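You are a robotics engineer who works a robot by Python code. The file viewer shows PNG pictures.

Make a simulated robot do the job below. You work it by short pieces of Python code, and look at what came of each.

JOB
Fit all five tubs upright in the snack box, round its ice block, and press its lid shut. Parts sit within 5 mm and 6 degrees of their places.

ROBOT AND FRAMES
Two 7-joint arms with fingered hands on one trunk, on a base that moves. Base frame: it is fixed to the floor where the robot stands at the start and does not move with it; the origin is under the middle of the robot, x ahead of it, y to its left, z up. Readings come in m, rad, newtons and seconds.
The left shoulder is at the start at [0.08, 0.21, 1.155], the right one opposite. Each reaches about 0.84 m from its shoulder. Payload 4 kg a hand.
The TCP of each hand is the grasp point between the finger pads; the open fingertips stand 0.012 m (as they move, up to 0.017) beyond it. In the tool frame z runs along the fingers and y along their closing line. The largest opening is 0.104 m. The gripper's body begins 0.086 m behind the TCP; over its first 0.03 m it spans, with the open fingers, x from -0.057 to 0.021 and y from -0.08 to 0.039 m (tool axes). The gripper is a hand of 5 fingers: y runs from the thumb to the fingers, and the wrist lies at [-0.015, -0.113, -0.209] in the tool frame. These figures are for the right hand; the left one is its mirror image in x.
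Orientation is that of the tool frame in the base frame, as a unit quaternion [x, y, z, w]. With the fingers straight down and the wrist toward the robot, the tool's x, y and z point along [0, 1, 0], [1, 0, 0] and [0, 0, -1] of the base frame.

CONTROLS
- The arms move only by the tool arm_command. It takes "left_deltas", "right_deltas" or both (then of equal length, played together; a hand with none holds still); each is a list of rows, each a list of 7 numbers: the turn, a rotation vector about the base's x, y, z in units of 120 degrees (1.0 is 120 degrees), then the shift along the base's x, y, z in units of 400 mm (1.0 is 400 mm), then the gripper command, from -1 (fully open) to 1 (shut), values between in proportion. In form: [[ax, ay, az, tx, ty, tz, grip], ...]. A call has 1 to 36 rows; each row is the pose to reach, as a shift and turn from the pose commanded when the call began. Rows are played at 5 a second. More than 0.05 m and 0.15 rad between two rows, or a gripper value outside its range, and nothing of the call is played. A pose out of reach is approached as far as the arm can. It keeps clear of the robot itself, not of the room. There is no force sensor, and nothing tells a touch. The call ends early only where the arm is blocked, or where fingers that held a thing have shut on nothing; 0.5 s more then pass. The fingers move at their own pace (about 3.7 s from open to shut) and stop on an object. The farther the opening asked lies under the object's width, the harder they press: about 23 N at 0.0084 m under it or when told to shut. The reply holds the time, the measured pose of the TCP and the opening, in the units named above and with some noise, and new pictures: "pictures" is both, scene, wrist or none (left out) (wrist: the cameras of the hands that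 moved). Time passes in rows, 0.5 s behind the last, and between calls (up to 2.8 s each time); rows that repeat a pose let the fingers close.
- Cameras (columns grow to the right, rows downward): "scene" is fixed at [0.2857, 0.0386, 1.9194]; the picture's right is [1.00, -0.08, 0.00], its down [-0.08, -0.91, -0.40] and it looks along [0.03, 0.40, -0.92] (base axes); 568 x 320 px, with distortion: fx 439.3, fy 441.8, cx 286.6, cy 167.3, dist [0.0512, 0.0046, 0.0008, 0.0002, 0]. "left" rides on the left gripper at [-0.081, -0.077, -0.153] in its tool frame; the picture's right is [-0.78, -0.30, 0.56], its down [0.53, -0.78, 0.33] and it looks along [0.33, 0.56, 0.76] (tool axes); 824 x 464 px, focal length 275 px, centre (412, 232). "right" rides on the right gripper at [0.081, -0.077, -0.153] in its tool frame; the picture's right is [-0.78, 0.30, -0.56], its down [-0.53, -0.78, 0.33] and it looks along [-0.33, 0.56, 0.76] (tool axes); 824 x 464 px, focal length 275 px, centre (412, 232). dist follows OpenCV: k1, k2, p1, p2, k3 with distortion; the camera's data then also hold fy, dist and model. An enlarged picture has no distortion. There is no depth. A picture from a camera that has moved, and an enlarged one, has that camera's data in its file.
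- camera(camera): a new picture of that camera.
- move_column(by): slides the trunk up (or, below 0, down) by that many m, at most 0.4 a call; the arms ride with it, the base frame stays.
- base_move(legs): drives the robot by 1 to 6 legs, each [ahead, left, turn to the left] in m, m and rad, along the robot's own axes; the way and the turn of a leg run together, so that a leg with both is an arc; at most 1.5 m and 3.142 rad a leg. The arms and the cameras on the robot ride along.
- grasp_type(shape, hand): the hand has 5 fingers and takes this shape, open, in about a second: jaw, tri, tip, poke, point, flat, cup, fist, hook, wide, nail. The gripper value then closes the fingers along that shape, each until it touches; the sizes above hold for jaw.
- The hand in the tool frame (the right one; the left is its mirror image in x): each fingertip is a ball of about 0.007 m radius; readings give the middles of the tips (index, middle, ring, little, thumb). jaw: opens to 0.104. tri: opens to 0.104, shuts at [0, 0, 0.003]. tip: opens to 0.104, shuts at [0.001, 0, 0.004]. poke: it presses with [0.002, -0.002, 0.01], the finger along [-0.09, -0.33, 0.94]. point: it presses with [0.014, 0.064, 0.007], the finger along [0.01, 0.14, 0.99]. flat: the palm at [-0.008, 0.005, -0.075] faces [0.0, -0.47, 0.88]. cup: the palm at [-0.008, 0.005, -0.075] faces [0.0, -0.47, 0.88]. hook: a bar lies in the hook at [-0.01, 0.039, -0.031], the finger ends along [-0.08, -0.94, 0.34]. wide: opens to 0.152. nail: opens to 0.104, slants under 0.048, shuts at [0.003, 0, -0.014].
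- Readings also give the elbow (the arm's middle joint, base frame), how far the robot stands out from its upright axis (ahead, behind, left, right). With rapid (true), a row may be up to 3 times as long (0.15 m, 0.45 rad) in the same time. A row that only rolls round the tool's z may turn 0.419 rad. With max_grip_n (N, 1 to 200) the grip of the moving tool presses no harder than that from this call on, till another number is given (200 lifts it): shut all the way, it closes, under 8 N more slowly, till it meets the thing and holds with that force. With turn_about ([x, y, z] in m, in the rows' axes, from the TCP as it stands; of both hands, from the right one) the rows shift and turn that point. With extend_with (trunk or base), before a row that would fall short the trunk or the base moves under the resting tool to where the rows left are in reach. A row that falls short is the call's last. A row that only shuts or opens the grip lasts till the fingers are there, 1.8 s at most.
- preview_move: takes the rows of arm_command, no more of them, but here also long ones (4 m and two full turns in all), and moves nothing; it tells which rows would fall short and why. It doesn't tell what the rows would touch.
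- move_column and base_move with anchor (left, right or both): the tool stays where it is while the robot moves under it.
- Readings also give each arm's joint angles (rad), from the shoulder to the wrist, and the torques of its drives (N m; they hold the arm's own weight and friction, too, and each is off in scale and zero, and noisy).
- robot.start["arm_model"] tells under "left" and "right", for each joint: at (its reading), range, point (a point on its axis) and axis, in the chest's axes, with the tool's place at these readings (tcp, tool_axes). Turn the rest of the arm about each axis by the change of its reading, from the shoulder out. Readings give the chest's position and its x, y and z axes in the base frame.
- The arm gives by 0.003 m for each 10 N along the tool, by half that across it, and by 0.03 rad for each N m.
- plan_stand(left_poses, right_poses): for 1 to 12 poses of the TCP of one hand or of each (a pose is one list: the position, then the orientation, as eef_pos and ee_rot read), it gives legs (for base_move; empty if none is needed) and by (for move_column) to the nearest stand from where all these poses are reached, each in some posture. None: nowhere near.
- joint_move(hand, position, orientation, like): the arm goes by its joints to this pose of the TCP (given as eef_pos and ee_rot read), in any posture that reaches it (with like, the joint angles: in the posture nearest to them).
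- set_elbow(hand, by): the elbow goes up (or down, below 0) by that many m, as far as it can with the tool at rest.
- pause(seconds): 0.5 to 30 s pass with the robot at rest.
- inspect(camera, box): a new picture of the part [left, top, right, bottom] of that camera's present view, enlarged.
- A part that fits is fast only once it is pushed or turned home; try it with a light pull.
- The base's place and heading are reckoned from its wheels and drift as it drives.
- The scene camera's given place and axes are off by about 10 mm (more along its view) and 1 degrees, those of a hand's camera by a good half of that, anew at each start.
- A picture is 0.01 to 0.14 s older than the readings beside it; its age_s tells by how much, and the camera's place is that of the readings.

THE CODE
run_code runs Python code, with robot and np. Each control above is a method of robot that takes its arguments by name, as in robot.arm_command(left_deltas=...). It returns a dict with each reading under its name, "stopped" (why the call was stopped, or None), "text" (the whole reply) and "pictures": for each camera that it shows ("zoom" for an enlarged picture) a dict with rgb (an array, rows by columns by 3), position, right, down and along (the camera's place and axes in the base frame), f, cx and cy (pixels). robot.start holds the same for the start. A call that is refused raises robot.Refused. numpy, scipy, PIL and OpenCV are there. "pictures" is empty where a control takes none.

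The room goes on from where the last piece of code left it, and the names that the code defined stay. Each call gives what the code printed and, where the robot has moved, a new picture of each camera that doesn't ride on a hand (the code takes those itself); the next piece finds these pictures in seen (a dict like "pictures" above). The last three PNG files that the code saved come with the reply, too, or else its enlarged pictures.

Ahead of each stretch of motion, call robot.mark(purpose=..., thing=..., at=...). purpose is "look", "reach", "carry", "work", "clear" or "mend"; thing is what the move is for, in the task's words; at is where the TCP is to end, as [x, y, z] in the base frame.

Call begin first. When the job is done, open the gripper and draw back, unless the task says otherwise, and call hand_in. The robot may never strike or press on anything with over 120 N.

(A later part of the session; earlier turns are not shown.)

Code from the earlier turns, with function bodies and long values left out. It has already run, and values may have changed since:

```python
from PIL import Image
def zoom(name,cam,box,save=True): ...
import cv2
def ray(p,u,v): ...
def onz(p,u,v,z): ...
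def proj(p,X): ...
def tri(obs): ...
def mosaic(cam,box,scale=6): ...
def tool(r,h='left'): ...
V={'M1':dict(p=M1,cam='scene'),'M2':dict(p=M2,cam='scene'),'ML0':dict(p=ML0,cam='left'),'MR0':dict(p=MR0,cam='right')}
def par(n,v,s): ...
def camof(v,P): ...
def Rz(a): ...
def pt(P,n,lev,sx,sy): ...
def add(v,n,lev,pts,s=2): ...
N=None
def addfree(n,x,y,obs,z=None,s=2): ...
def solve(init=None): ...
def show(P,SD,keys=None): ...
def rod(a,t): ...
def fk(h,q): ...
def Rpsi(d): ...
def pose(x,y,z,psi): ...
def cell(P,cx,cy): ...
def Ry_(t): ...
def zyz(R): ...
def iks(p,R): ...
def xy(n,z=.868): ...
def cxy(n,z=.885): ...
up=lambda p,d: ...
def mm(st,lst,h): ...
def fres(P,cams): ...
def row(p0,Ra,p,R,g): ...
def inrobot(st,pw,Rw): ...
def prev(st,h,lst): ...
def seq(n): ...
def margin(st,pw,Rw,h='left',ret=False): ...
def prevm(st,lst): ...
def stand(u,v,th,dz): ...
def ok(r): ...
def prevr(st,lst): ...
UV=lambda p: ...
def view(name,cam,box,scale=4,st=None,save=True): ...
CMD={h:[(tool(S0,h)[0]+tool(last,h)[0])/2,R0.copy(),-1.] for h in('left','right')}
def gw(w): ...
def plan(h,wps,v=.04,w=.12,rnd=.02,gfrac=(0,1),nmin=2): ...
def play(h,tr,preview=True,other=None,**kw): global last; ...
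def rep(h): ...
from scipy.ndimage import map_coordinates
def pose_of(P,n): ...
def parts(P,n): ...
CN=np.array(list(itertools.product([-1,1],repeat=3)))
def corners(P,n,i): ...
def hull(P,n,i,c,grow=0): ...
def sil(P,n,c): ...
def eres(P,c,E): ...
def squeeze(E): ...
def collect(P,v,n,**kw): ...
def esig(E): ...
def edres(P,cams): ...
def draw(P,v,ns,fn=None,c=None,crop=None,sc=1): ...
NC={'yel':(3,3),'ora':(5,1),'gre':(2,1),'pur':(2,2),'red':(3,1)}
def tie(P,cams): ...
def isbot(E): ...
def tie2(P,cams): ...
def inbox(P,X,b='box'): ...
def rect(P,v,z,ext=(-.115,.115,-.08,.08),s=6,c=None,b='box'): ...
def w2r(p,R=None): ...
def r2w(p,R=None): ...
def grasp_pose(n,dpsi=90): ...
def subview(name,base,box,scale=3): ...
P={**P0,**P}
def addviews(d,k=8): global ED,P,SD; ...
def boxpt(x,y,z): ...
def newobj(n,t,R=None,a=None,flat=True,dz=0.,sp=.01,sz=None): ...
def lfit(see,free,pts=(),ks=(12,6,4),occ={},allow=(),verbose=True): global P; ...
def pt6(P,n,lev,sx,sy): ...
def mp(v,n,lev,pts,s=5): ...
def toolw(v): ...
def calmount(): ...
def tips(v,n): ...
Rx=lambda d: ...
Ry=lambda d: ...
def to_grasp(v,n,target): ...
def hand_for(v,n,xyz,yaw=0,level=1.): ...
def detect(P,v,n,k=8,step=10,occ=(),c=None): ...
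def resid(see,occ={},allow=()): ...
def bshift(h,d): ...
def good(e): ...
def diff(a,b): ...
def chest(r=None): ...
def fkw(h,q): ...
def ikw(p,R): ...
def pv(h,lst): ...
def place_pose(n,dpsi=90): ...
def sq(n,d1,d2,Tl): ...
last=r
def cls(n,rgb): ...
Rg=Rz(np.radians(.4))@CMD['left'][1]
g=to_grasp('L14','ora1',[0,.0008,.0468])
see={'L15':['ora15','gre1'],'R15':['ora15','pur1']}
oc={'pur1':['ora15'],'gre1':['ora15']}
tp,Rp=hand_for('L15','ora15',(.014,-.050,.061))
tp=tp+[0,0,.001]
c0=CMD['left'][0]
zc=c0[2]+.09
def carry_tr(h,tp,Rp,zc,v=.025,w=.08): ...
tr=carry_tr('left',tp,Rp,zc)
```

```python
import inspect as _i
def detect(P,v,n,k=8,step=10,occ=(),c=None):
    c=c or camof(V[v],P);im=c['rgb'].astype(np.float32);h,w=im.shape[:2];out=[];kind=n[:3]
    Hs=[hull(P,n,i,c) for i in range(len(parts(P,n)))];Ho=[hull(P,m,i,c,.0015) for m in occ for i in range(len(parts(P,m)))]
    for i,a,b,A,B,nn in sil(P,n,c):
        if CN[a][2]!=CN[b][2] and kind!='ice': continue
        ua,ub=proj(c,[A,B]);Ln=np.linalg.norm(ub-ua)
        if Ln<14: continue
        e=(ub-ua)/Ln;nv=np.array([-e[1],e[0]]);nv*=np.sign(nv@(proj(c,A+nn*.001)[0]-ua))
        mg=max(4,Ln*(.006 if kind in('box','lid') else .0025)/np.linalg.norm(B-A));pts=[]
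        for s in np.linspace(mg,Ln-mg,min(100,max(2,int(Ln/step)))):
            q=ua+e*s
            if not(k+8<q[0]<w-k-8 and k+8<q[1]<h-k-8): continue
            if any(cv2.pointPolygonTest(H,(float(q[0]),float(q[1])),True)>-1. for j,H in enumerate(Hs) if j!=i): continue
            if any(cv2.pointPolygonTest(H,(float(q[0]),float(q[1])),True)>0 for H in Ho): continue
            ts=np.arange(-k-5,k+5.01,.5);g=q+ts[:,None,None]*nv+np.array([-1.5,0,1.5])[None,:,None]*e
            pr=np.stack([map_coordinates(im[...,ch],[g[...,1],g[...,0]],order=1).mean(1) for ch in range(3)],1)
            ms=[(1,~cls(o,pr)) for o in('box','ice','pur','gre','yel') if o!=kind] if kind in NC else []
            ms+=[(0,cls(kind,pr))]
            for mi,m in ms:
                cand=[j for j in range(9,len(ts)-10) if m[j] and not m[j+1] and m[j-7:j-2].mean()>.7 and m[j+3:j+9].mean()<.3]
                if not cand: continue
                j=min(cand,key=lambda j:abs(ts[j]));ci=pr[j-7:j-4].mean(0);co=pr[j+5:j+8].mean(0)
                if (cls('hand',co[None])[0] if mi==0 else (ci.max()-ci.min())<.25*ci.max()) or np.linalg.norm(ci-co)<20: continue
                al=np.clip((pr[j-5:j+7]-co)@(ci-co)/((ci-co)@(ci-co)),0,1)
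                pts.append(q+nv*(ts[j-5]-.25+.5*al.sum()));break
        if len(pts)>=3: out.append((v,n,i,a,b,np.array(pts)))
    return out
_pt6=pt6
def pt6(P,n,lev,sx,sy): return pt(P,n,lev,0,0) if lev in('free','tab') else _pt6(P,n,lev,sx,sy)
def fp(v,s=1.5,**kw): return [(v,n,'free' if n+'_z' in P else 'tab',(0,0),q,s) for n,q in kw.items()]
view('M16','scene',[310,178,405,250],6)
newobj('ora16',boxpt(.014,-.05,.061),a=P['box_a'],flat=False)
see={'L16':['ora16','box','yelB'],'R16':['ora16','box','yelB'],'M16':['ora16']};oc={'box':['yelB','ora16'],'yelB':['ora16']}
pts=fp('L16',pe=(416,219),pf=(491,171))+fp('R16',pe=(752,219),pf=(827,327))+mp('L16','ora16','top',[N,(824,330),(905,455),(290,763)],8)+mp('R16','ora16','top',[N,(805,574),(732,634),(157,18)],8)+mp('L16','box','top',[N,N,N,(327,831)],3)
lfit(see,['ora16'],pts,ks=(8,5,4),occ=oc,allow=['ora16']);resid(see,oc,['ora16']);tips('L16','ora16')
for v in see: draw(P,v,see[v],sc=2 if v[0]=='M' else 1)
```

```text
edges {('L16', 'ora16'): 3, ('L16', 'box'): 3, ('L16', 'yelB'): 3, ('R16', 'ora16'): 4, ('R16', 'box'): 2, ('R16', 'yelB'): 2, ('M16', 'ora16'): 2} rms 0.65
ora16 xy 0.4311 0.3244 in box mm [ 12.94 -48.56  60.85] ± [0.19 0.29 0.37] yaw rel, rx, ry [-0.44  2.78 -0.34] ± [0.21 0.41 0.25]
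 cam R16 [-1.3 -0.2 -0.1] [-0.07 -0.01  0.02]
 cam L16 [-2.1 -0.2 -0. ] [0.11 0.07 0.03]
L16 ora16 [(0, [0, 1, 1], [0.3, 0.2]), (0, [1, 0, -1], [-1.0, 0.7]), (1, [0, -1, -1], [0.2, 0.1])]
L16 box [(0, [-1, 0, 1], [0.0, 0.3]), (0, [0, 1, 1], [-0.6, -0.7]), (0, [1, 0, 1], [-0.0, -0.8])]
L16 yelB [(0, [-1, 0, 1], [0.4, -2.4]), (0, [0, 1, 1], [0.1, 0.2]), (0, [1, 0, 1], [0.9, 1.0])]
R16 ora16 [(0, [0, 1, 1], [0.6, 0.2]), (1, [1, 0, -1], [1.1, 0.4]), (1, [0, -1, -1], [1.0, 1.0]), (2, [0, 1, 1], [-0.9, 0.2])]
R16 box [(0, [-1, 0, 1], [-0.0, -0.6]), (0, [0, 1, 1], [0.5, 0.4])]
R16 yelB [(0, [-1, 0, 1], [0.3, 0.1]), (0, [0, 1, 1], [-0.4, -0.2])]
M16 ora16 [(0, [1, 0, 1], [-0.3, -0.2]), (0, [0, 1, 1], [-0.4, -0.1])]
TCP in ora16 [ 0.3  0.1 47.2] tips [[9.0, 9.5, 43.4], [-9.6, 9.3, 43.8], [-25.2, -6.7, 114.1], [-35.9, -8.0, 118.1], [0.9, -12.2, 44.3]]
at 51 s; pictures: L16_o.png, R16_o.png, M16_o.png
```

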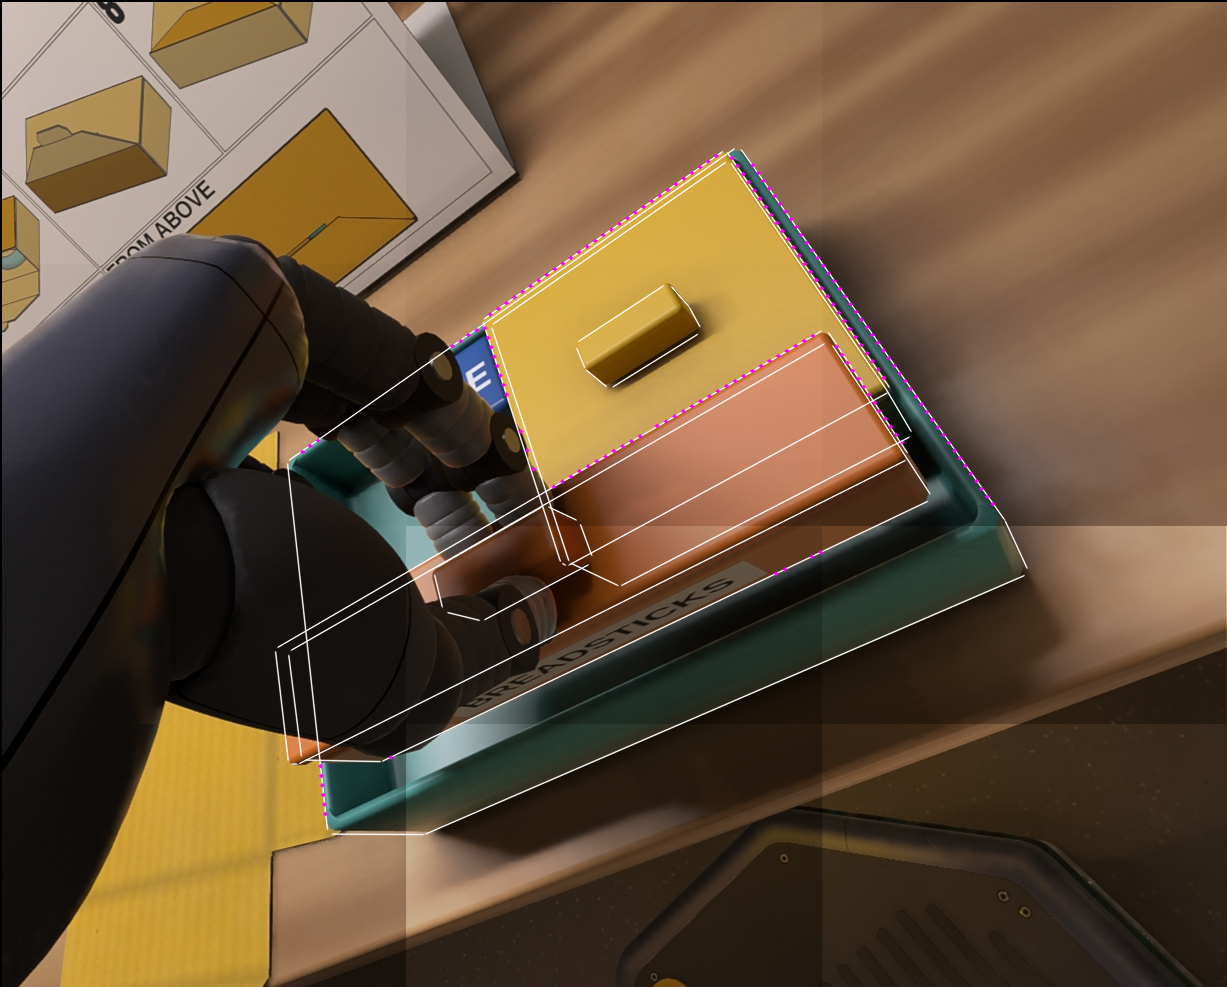

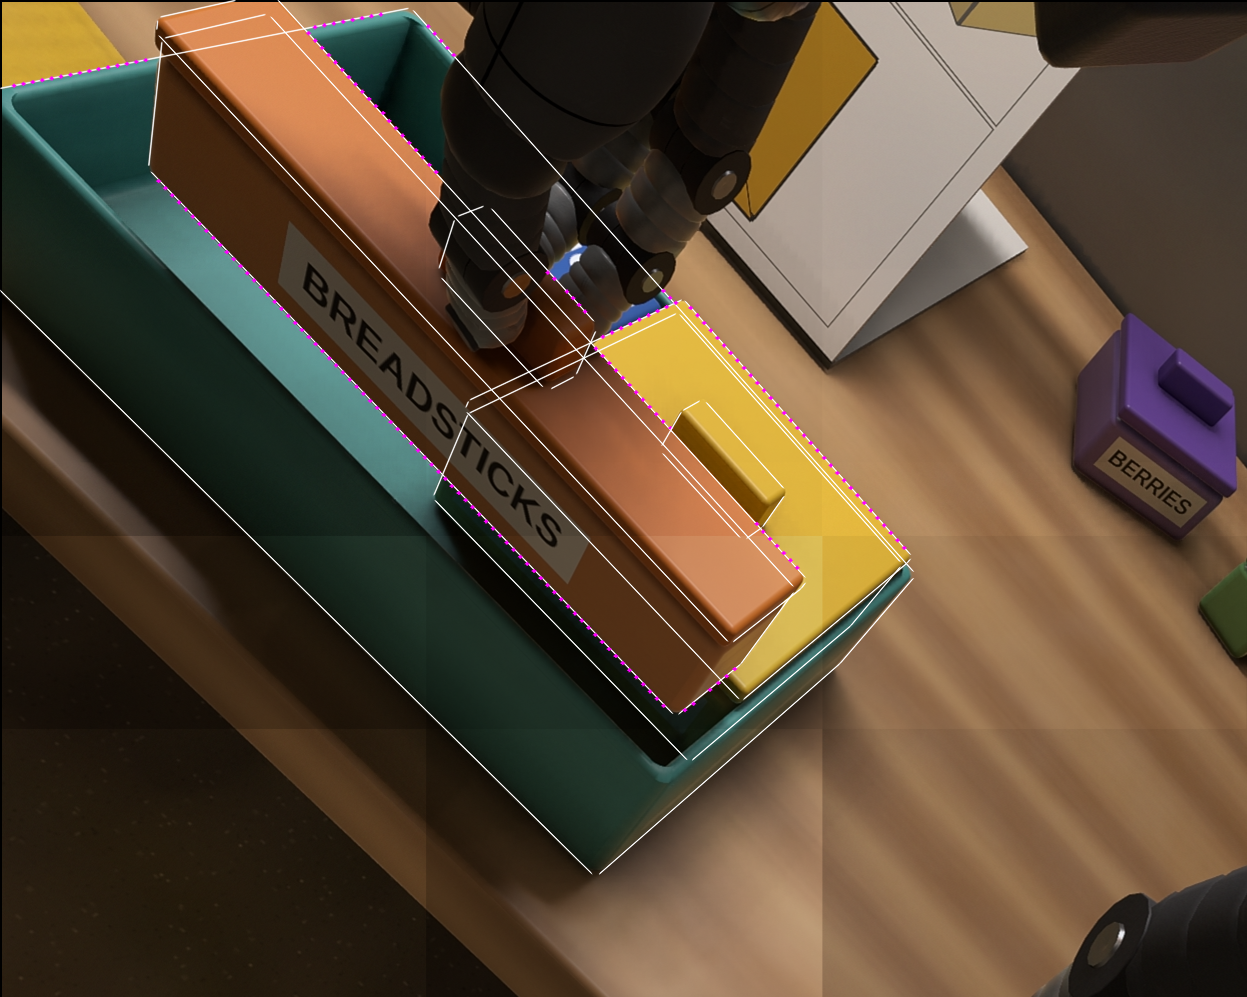

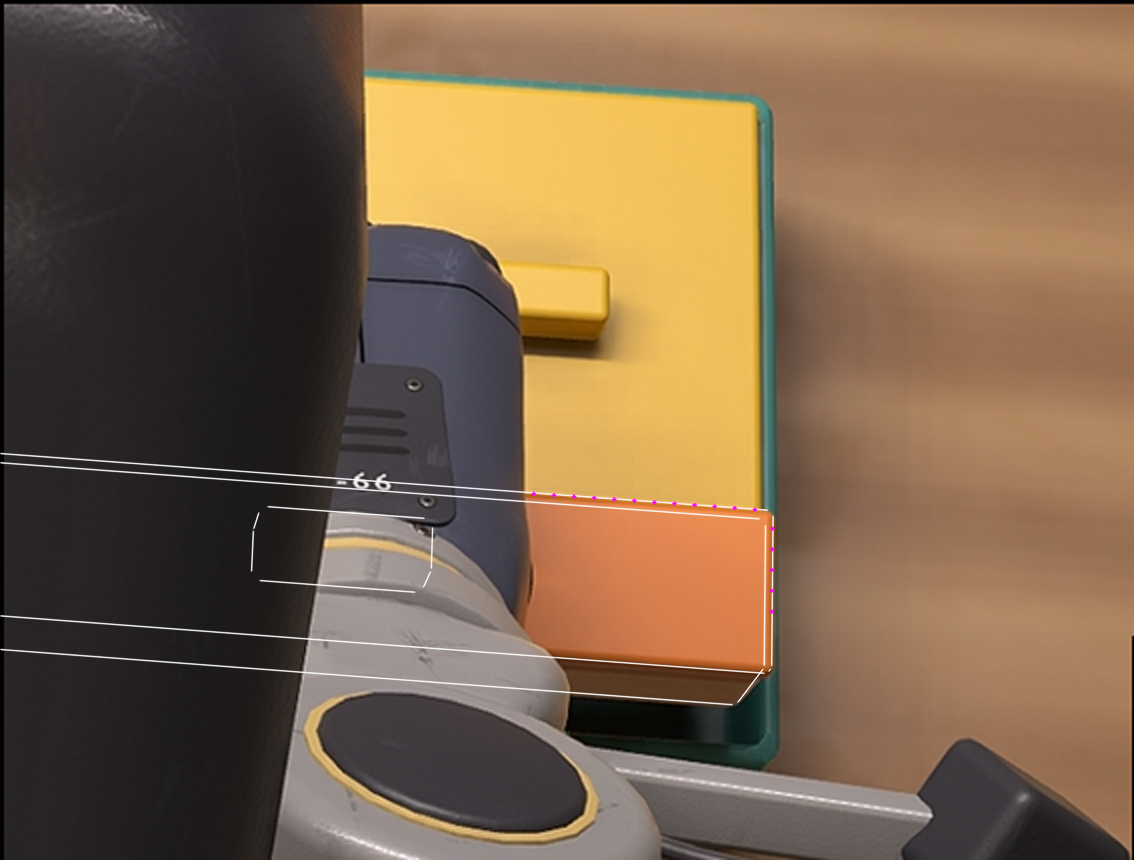

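```python
t1,R1=hand_for('L16','ora16',(.0138,-.0498,.058),level=.7)
t2,R2=hand_for('L16','ora16',(.0145,-.0500,.022),level=.7)
robot.mark(purpose='carry',thing='breadsticks tub',at=(t2-[0,0,.004]).tolist())
assert play('left',plan('left',[(t1,R1,1),(t2,R2,1)],v=.007,rnd=.001))
view('L17','left',[250,80,660,430],3,'A',save=False)
view('R17','right',[230,0,480,200],5,'A',save=False)
view('M17','scene',[310,178,405,250],6,save=False)
newobj('ora17',boxpt(.0145,-.05,.022),a=P['box_a'],flat=False)
see={'L17':['ora17','box','yelB'],'R17':['ora17','box','yelB'],'M17':['ora17']};oc={'box':['yelB','ora17'],'yelB':['ora17']}
lfit(see,['ora17'],ks=(12,6,4),occ=oc);resid(see,oc);tips('L17','ora17')
for v in see: draw(P,v,see[v],sc=2 if v[0]=='M' else 1)
```

```text
left t 52.4 cmd [0.4306 0.321  0.8915] err mm [-1.  -0.5  1.4] deg [-0.25 -0.03  0.13] w 0.0086 
  q [-0.14, -0.3, -0.553, 1.88, -0.812, -1.827, 1.81] tq [0.44, 1.69, -0.2, 5.47, -0.81, -0.1, -0.11] elb [0.1322, 0.3424, 1.0621] chest [0.1979, 0.1144, 1.3451]
edges {('L17', 'ora17'): 2, ('L17', 'box'): 3, ('L17', 'yelB'): 3, ('R17', 'ora17'): 3, ('R17', 'box'): 1, ('R17', 'yelB'): 1, ('M17', 'ora17'): 2} rms 0.89
ora17 xy 0.4313 0.3246 in box mm [ 13.07 -48.41  21.7 ] ± [0.16 0.41 0.33] yaw rel, rx, ry [0.7  0.87 0.98] ± [0.26 0.52 0.24]
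 cam L17 [-2.7  0.3  0.1] [0.1  0.02 0.17]
 cam R17 [-0.2  0.4 -0.3] [-0.07  0.14  0.04]
L17 ora17 [(0, [0, 1, 1], [0.9, -0.5]), (0, [1, 0, 1], [0.3, -0.9])]
L17 box [(0, [-1, 0, 1], [0.1, 0.2]), (0, [0, 1, 1], [-0.5, -0.3]), (0, [1, 0, 1], [-0.6, -0.2])]
L17 yelB [(0, [-1, 0, 1], [-0.0, -0.7]), (0, [0, 1, 1], [-0.0, 0.2]), (0, [1, 0, 1], [0.4, 1.5])]
R17 ora17 [(0, [-1, 0, 1], [-0.0, 0.3]), (0, [0, 1, 1], [-0.4, -0.2]), (2, [0, 1, 1], [-0.4, -0.9, 1.4])]
R17 box [(0, [-1, 0, 1], [0.1, -0.5])]
R17 yelB [(0, [0, 1, 1], [0.8, 0.4])]
M17 ora17 [(0, [0, 1, 1], [0.8, -0.2]), (0, [1, 0, 1], [1.2, 0.7])]
TCP in ora17 [ 0.1 -1.4 48.2] tips [[9.0, 7.8, 44.4], [-9.6, 7.9, 44.5], [-26.5, -7.8, 114.6], [-37.3, -9.0, 118.5], [0.6, -13.8, 45.2]]
at 52 s; pictures: scene, L17_o.png, R17_o.png, M17_o.png
```

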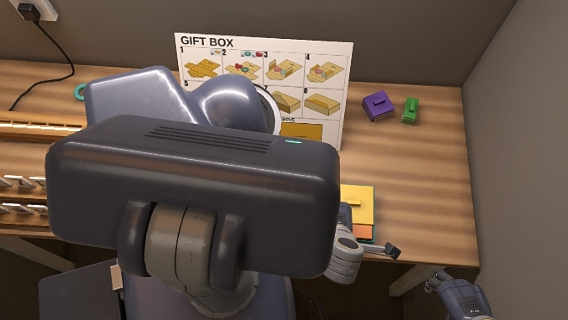

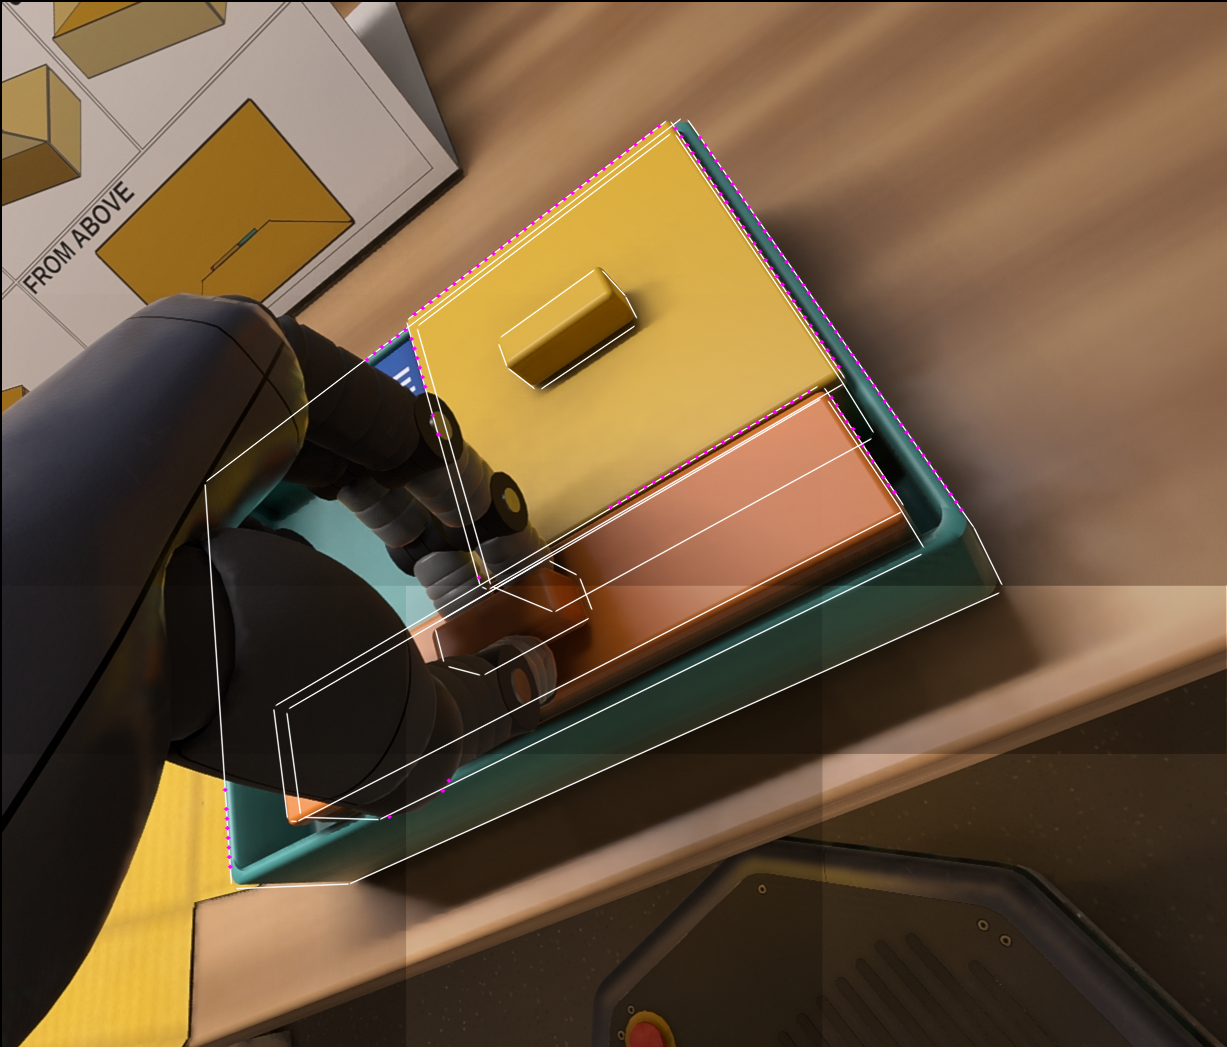

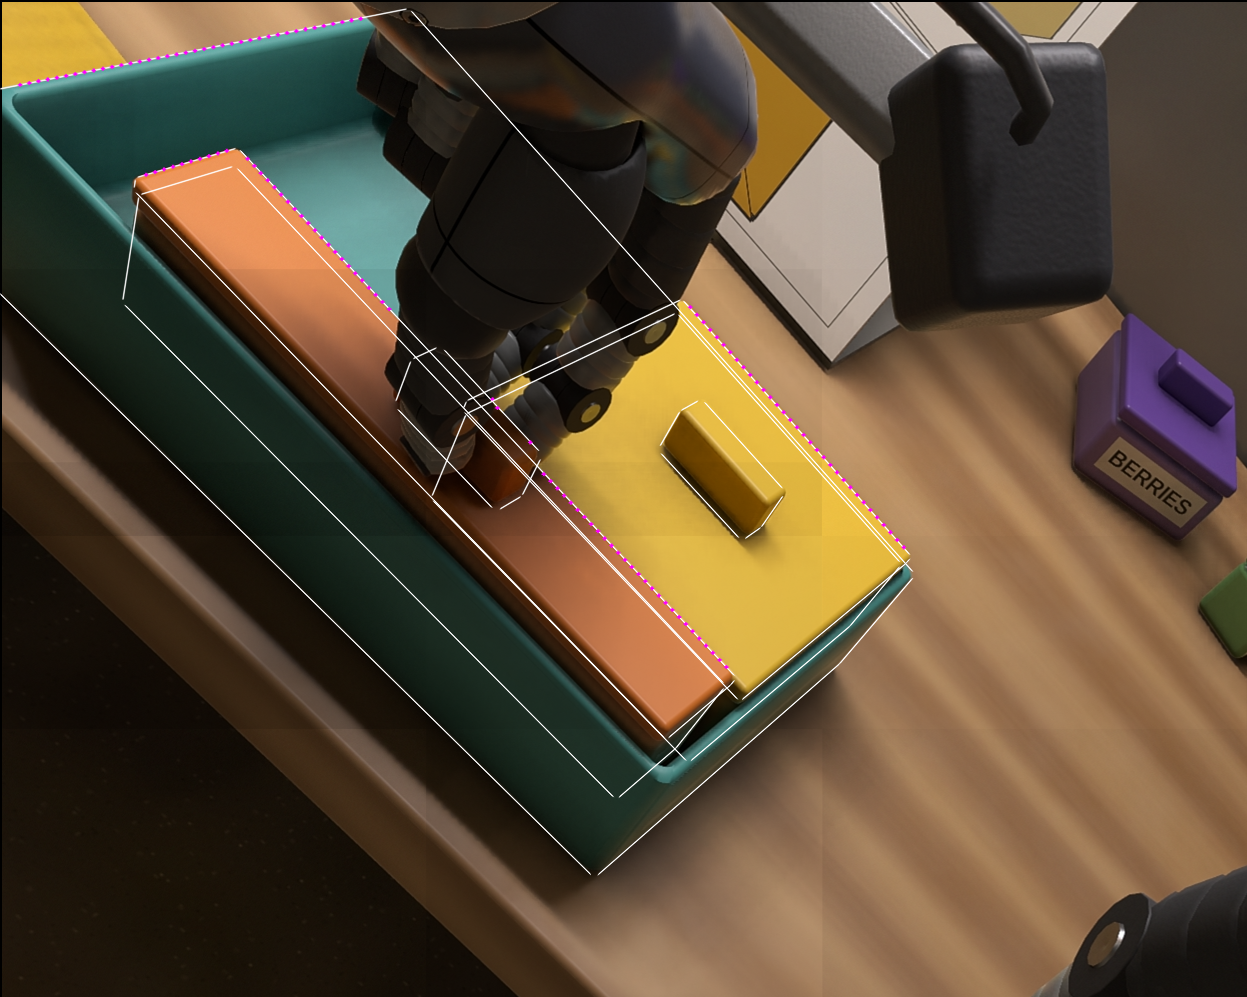

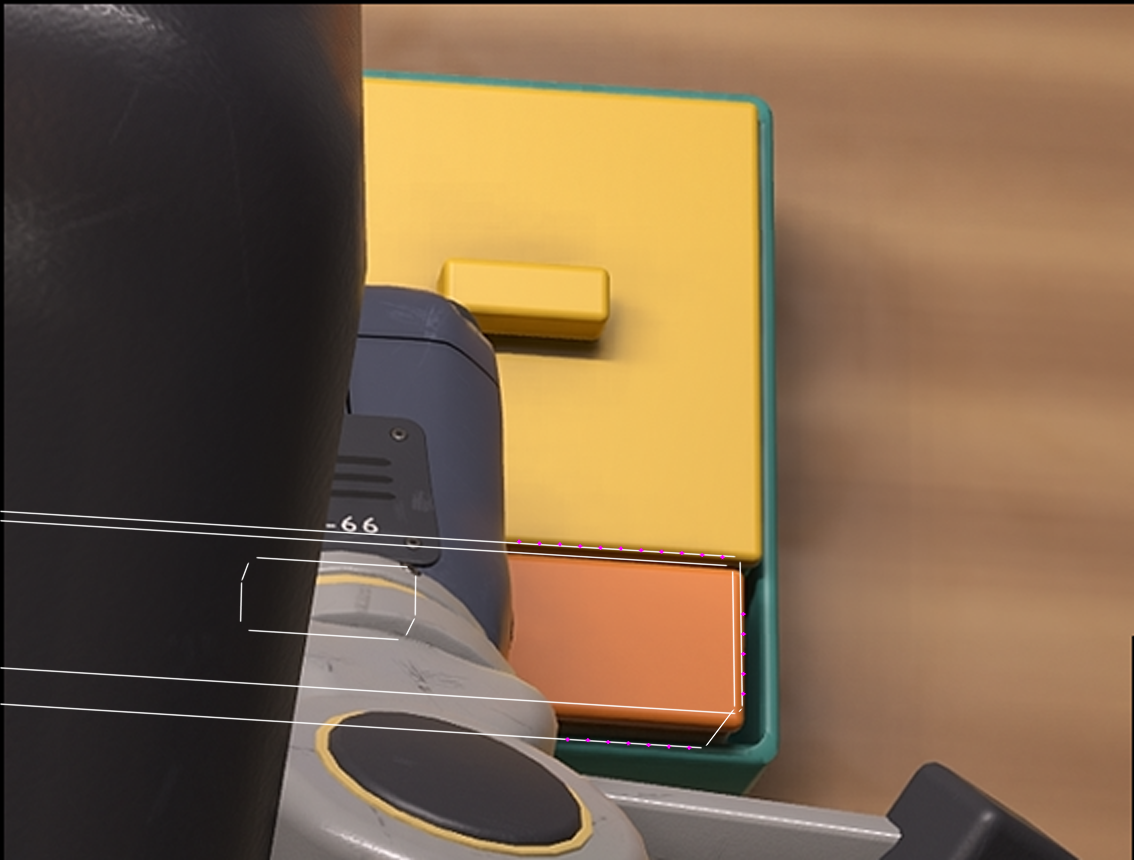

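```python
newobj('ora17',boxpt(.0145,-.05,.022),a=P['box_a'],flat=False)
SKIP=set()
_good=good
def good(e): return _good(e) and (e[0],e[1],tuple((CN[e[3]]+CN[e[4]])//2)) not in SKIP
SKIP|={('L17','ora17',(0,1,1)),('M17','ora17',(0,1,1))}
pts=fp('L17',pe=(354,222),pf=(432,168))+fp('R17',pe=(752,219),pf=(827,327))+mp('L17','ora17','top',[N,(824,390),(905,514),(290,823)],3)+mp('M17','ora17','top',[N,(372.5,283.5),(372.5,361),N],1.5)+mp('R17','ora17','top',[(239,147),(733,677),(667,729),(134,178)],3)
lfit(see,['ora17'],pts,ks=(6,4),occ=oc);resid(see,oc);tips('L17','ora17')
draw(P,'M17',see['M17'],sc=2)
a=V['L16']['p'];b=V['L17']['p'];print(a['cy'],b['cy'])
Image.fromarray(np.hstack([a['rgb'][300:560,700:1000],b['rgb'][360:620,700:1000]])).resize((1500,650),Image.BICUBIC).save('d.png')
```

```text
edges {('L17', 'ora17'): 0, ('L17', 'box'): 3, ('L17', 'yelB'): 3, ('R17', 'ora17'): 3, ('R17', 'box'): 1, ('R17', 'yelB'): 1, ('M17', 'ora17'): 1} rms 0.72
ora17 xy 0.4315 0.323 in box mm [ 13.58 -49.89  22.77] ± [0.15 0.42 0.32] yaw rel, rx, ry [-0.2   1.47  0.12] ± [0.24 0.46 0.26]
 cam L17 [-3.   0.1  0.1] [ 0.12 -0.03  0.08]
 cam R17 [-0.3 -0.8  0.2] [-0.05  0.09  0.02]
L17 ora17 []
L17 box [(0, [-1, 0, 1], [0.3, 0.3]), (0, [0, 1, 1], [0.3, 0.4]), (0, [1, 0, 1], [-0.3, -0.6])]
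L17 yelB [(0, [-1, 0, 1], [-0.2, -0.1]), (0, [0, 1, 1], [0.1, 0.2]), (0, [1, 0, 1], [0.8, 1.3])]
R17 ora17 [(0, [-1, 0, 1], [-0.2, 0.8]), (0, [0, 1, 1], [-0.2, -0.1]), (2, [0, 1, 1], [0.4, 0.1, -0.1])]
R17 box [(0, [-1, 0, 1], [-0.0, -0.6])]
R17 yelB [(0, [0, 1, 1], [0.3, 0.1])]
M17 ora17 [(0, [1, 0, 1], [0.2, 0.2])]
TCP in ora17 [ 0.2  0.4 47.1] tips [[8.9, 9.7, 43.1], [-9.7, 9.6, 43.5], [-25.3, -5.7, 114.0], [-36.0, -6.9, 118.0], [0.8, -11.9, 44.3]]
395.22781754215697 455.1471956003073
at 52 s; pictures: M17_o.png, d.png
```

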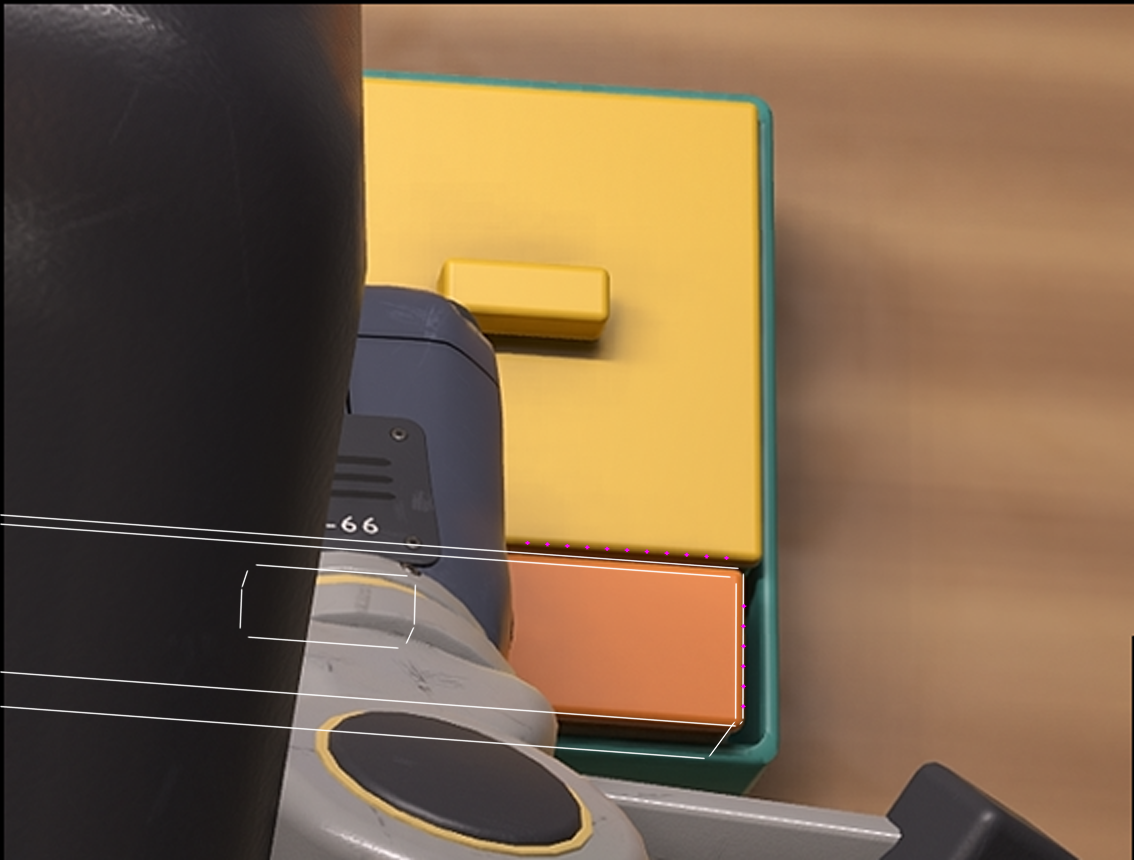

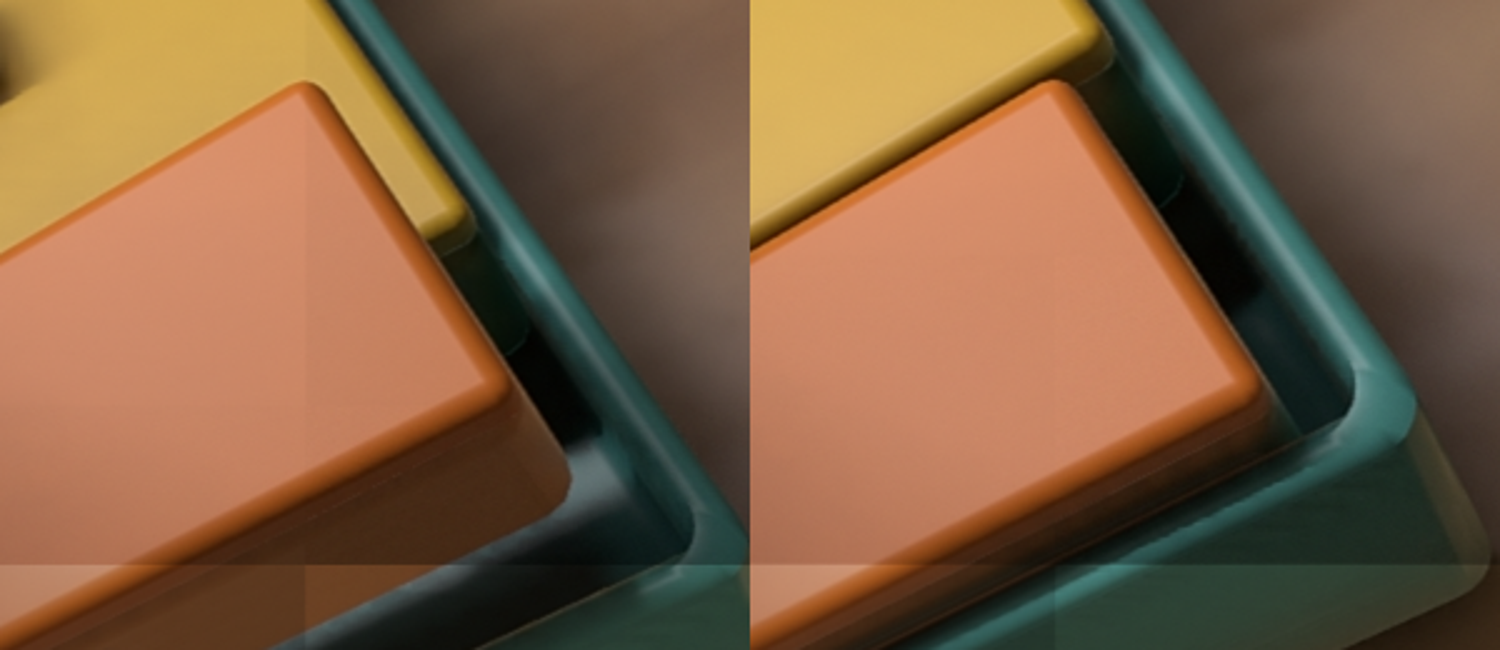

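```python
R2=CMD['left'][1]
a=[bshift('left',d) for d in([2.5,-.6,-1],[3.7,-1,-3],[3.7,-1,-5],[3.7,-1,-5.7])]
robot.mark(purpose='carry',thing='breadsticks tub',at=a[-1].tolist())
assert play('left',[(x,R2,1) for x in a])
def release(h,thing,dz=.05,w=.024):
    c0,R,_=CMD[h];robot.mark(purpose='clear',thing=thing,at=up(c0,dz).tolist())
    CMD[h][2]=gw(w);return play(h,[(c0,R,gw(w))]+plan(h,[(up(c0,dz),R,gw(w+.004))],v=.03))
assert release('left','breadsticks tub',.045)
view('R18','right',[230,0,480,200],5,'A',save=False)
view('L18','left',[250,80,660,430],3,'A',save=False)
newobj('oraB',boxpt(.0173,-.051,.018),a=P['box_a'],dz=.018,sz=.0005)
SKIP|={(v,'oraB',(0,1,1)) for v in('L18',)}
see={'L18':['oraB','box','yelB'],'R18':['oraB','box','yelB']};oc={'box':['yelB','oraB'],'yelB':['oraB']}
lfit(see,['oraB'],fp('R18',pe=(752,219),pf=(827,327)),ks=(12,6,4),occ=oc);resid(see,oc)
for v in see: draw(P,v,['oraB'])
```

```text
left t 53.5 cmd [0.4341 0.3193 0.8858] err mm [-0.7  0.4  3.1] deg [-0.25 -0.03  0.13] w 0.0086 
  q [-0.134, -0.284, -0.559, 1.855, -0.803, -1.822, 1.822] tq [0.07, 1.91, -0.85, 4.43, -0.19, -0.06, -0.13] elb [0.1361, 0.3403, 1.0622] chest [0.1976, 0.1142, 1.3452]
left t 55.8 cmd [0.4341 0.3193 0.9308] err mm [ 0.4 -0.3  2.2] deg [-0.36  0.09  0.02] w 0.0294 
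  q [-0.145, -0.241, -0.593, 1.979, -0.82, -1.969, 1.735] tq [0.32, 2.81, -0.14, 5.47, -0.77, -0.16, -0.17] elb [0.1487, 0.3434, 1.0583] chest [0.1979, 0.1143, 1.3451]
edges {('L18', 'oraB'): 0, ('L18', 'box'): 3, ('L18', 'yelB'): 2, ('R18', 'oraB'): 3, ('R18', 'box'): 2, ('R18', 'yelB'): 2} rms 1.38
oraB xy 0.4355 0.3223 in box mm [ 17.62 -49.82  17.96] ± [0.35 0.74 0.5 ] yaw rel, rx, ry [ 1.03  0.   -0.  ] ± [0.37 0.   0.  ]
 cam L18 [-1.1 -0.7 -0.9] [-0.04  0.08  0.07]
 cam R18 [-0.8 -0.6  0.3] [-0.08  0.01  0.04]
L18 oraB []
L18 box [(0, [-1, 0, 1], [-0.1, 0.3]), (0, [0, 1, 1], [-0.4, -0.3]), (0, [1, 0, 1], [0.2, -0.1])]
L18 yelB [(0, [-1, 0, 1], [-0.7, 0.1]), (0, [0, 1, 1], [0.4, 0.5])]
R18 oraB [(0, [-1, 0, 1], [0.8, -0.8]), (0, [0, 1, 1], [0.8, 4.1]), (2, [0, 1, 1], [-0.4, -2.0])]
R18 box [(0, [-1, 0, 1], [0.1, -0.4]), (0, [0, 1, 1], [0.9, -0.1])]
R18 yelB [(0, [-1, 0, 1], [-0.2, -0.0]), (0, [0, 1, 1], [-0.2, -0.0])]
at 56 s; pictures: scene, L18_o.png, R18_o.png
```

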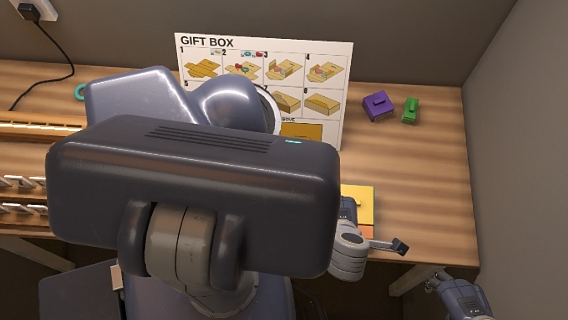

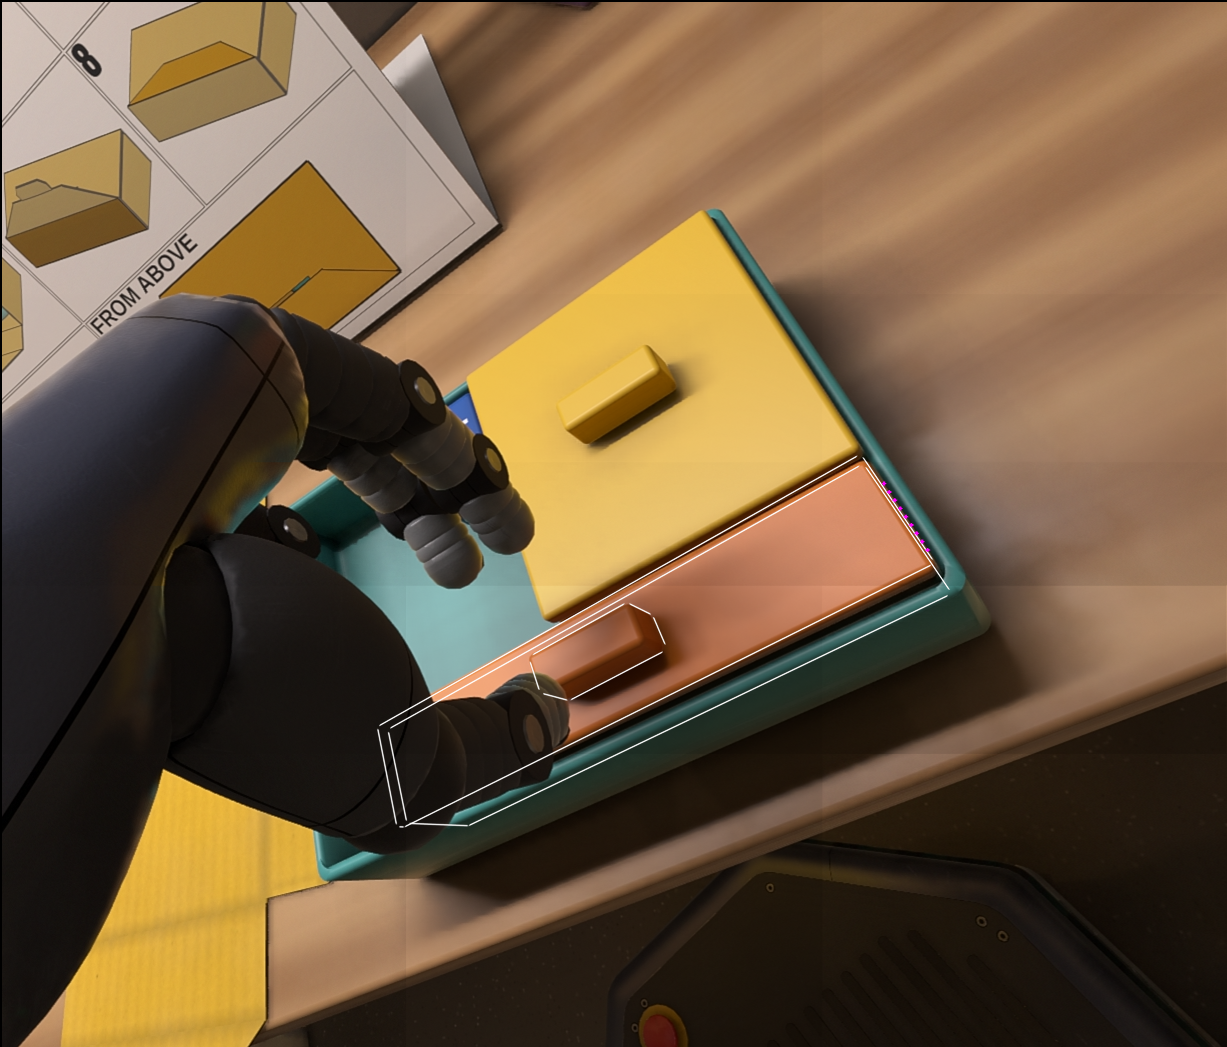

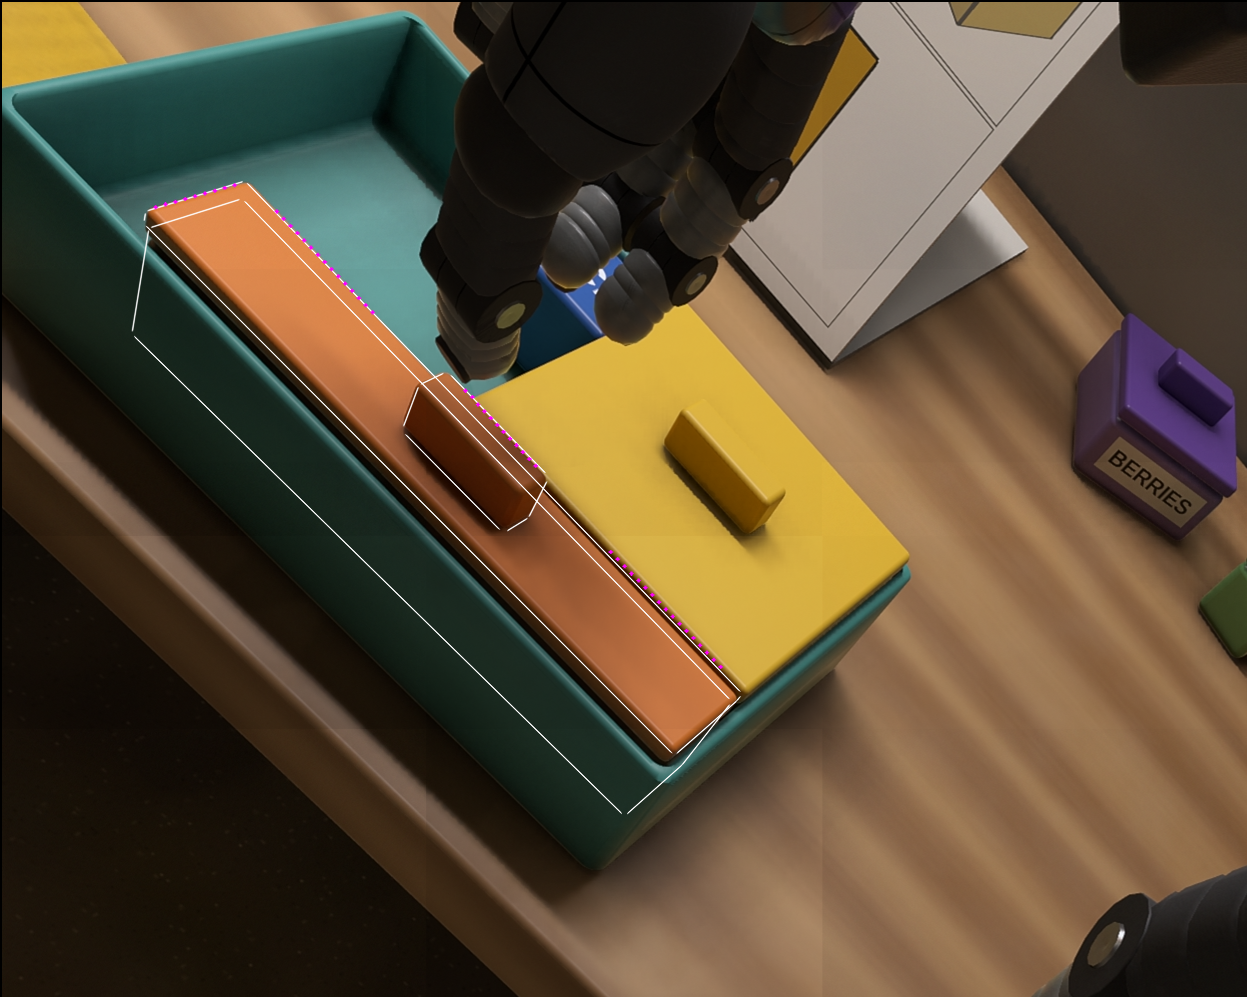

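```python
OUT=['box','ice']
def detect(P,v,n,k=8,step=10,occ=(),c=None):
    c=c or camof(V[v],P);im=c['rgb'].astype(np.float32);h,w=im.shape[:2];out=[];kind=n[:3]
    Hs=[hull(P,n,i,c) for i in range(len(parts(P,n)))];Ho=[hull(P,m,i,c,.0015) for m in occ for i in range(len(parts(P,m)))]
    for i,a,b,A,B,nn in sil(P,n,c):
        if CN[a][2]!=CN[b][2] and kind!='ice': continue
        ua,ub=proj(c,[A,B]);Ln=np.linalg.norm(ub-ua)
        if Ln<14: continue
        e=(ub-ua)/Ln;nv=np.array([-e[1],e[0]]);nv*=np.sign(nv@(proj(c,A+nn*.001)[0]-ua))
        mg=max(4,Ln*(.006 if kind in('box','lid') else .0025)/np.linalg.norm(B-A));pts=[]
        for s in np.linspace(mg,Ln-mg,min(100,max(2,int(Ln/step)))):
            q=ua+e*s
            if not(k+8<q[0]<w-k-8 and k+8<q[1]<h-k-8): continue
            if any(cv2.pointPolygonTest(H,(float(q[0]),float(q[1])),True)>-1. for j,H in enumerate(Hs) if j!=i): continue
            if any(cv2.pointPolygonTest(H,(float(q[0]),float(q[1])),True)>0 for H in Ho): continue
            ts=np.arange(-k-5,k+5.01,.5);g=q+ts[:,None,None]*nv+np.array([-1.5,0,1.5])[None,:,None]*e
            pr=np.stack([map_coordinates(im[...,ch],[g[...,1],g[...,0]],order=1).mean(1) for ch in range(3)],1)
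            ms=[(0,cls(kind,pr))]+([(1,~cls(o,pr)) for o in OUT] if kind in NC and i==1 else [])
            for mi,m in ms:
                cand=[j for j in range(9,len(ts)-10) if m[j] and not m[j+1] and m[j-7:j-2].mean()>.7 and m[j+3:j+9].mean()<.3]
                if not cand: continue
                j=min(cand,key=lambda j:abs(ts[j]));ci=pr[j-7:j-4].mean(0);co=pr[j+5:j+8].mean(0)
                if (cls('hand',co[None])[0] if mi==0 else (ci.max()-ci.min())<.25*ci.max()) or np.linalg.norm(ci-co)<20: continue
                al=np.clip((pr[j-5:j+7]-co)@(ci-co)/((ci-co)@(ci-co)),0,1)
                pts.append(q+nv*(ts[j-5]-.25+.5*al.sum()));break
        if len(pts)>=3: out.append((v,n,i,a,b,np.array(pts)))
    return out
SKIP.clear();newobj('oraB',boxpt(.0173,-.051,.018),a=P['box_a'],dz=.018,sz=.0003)
lfit(see,['oraB'],fp('R18',pe=(752,219),pf=(827,327))+fp('L18',pe=(400,271),pf=(474,223))+mp('L18','oraB','top',[N,(863,459),(932,563),N],2)+mp('R18','oraB','top',[(247,181),(740,702),(673,755),(143,210)],2),ks=(5,4),occ=oc)
XY=lambda u,v,z:Rz(np.radians(-10.3))@np.array([u,v,z])
g,Rg=grasp_pose('pur1');Rg=Rg@Rx(-5);g=g+[.0015,.002,-.001]
robot.mark(purpose='reach',thing='berries tub',at=g.tolist())
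assert play('left',plan('left',[(XY(.47,.6,.945),Rpsi(95)@Rx(-4),gw(.028)),(up(g,.06)+[-.002,-.01,0],Rg,gw(.028)),(up(g,.018),Rg,gw(.028))],v=.04,w=.1));print(last['left_fingertips'])
view('L19','left',[300,130,600,400],4,'A',save=False)
view('R19','right',[230,0,540,230],4,'A',save=False);subview('R19b','R19',[400,20,537,150],6)
see={'L19':['pur1','gre1'],'R19':['box','ice','yelB'],'R19b':['pur1','gre1']};oc={'box':['yelB','oraB'],'ice':['yelB']}
lfit(see,[],ks=(18,8,4),occ=oc);resid({k:see[k] for k in('L19','R19b')},oc);tips('L19','pur1')
def drawtips(v,vh,ns):
    draw(P,v,ns);im=np.array(Image.open(v+'_o.png'));c=camof(V[v],P);p,R=toolw(vh)
    for t in np.array(V[vh]['rd'][V[vh]['cam']+'_fingertips'])[[0,1,4]]:
        X=p+R@t;u=proj(c,X)[0];cv2.circle(im,(int(round(u[0])),int(round(u[1]))),int(.007*c['f']/((X-c['position'])@c['along'])),(0,255,0),1)
    Image.fromarray(im).save(v+'_o.png')
drawtips('L19','L19',see['L19']);drawtips('R19b','L19',see['R19b'])
```

```text
edges {('L18', 'oraB'): 0, ('L18', 'box'): 3, ('L18', 'yelB'): 2, ('R18', 'oraB'): 1, ('R18', 'box'): 2, ('R18', 'yelB'): 2} rms 0.95
oraB xy 0.4355 0.3219 in box mm [ 17.66 -50.26  17.84] ± [0.27 0.4  0.28] yaw rel, rx, ry [ 0.22 -0.    0.  ] ± [0.24 0.   0.  ]
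 cam L18 [-1.4 -1.3 -0.8] [0.03 0.04 0.03]
 cam R18 [-1.1 -0.3  0.2] [-0.09 -0.01  0.04]
left t 58.9 cmd [0.6041 0.6729 0.8878] err mm [-0.2  0.6 -1. ] deg [-0.06  0.3   0.15] w 0.0293 
  q [0.356, 0.553, -0.079, 0.981, -0.688, -1.426, 1.463] tq [-0.03, 12.62, -0.4, 6.24, -0.85, 0.11, -0.11] elb [0.3554, 0.4078, 1.0808] chest [0.1987, 0.1168, 1.3453]
[[-0.0079, 0.0216, 0.0028], [0.0079, 0.0208, 0.0043], [0.0249, -0.0071, -0.0553], [0.0355, -0.0081, -0.0616], [0.0014, -0.0219, 0.0031]]
edges {('L19', 'pur1'): 2, ('L19', 'gre1'): 3, ('R19', 'box'): 2, ('R19', 'ice'): 2, ('R19', 'yelB'): 2, ('R19b', 'pur1'): 3, ('R19b', 'gre1'): 2} rms 0.76
 cam R19 [-1.1  0.1  0.4] [0.03 0.07 0.06]
 cam L19 [-0.9 -1.7 -0.6] [ 0.01  0.15 -0.24]
L19 pur1 [(0, [-1, 0, 1], [-0.5, 1.0]), (0, [0, 1, 1], [-0.2, -1.1])]
L19 gre1 [(0, [-1, 0, 1], [0.0, 0.0]), (0, [0, 1, 1], [-0.3, 0.6]), (0, [1, 0, 1], [0.2, 0.7])]
R19b pur1 [(0, [0, 1, 1], [-0.3, -0.2]), (0, [1, 0, 1], [-0.9, -0.9]), (2, [0, 1, 1], [0.4, 0.3])]
R19b gre1 [(0, [0, 1, 1], [-1.3, -0.1]), (0, [1, 0, 1], [0.4, 0.4, 0.3])]
TCP in pur1 [ 1.6  0.2 64.6] tips [[9.6, 21.9, 63.7], [-6.2, 21.3, 62.2], [-23.0, -11.6, 119.3], [-33.5, -13.1, 125.5], [0.1, -21.4, 59.6]]
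at 59 s; pictures: scene, L19_o.png, R19b_o.png
```

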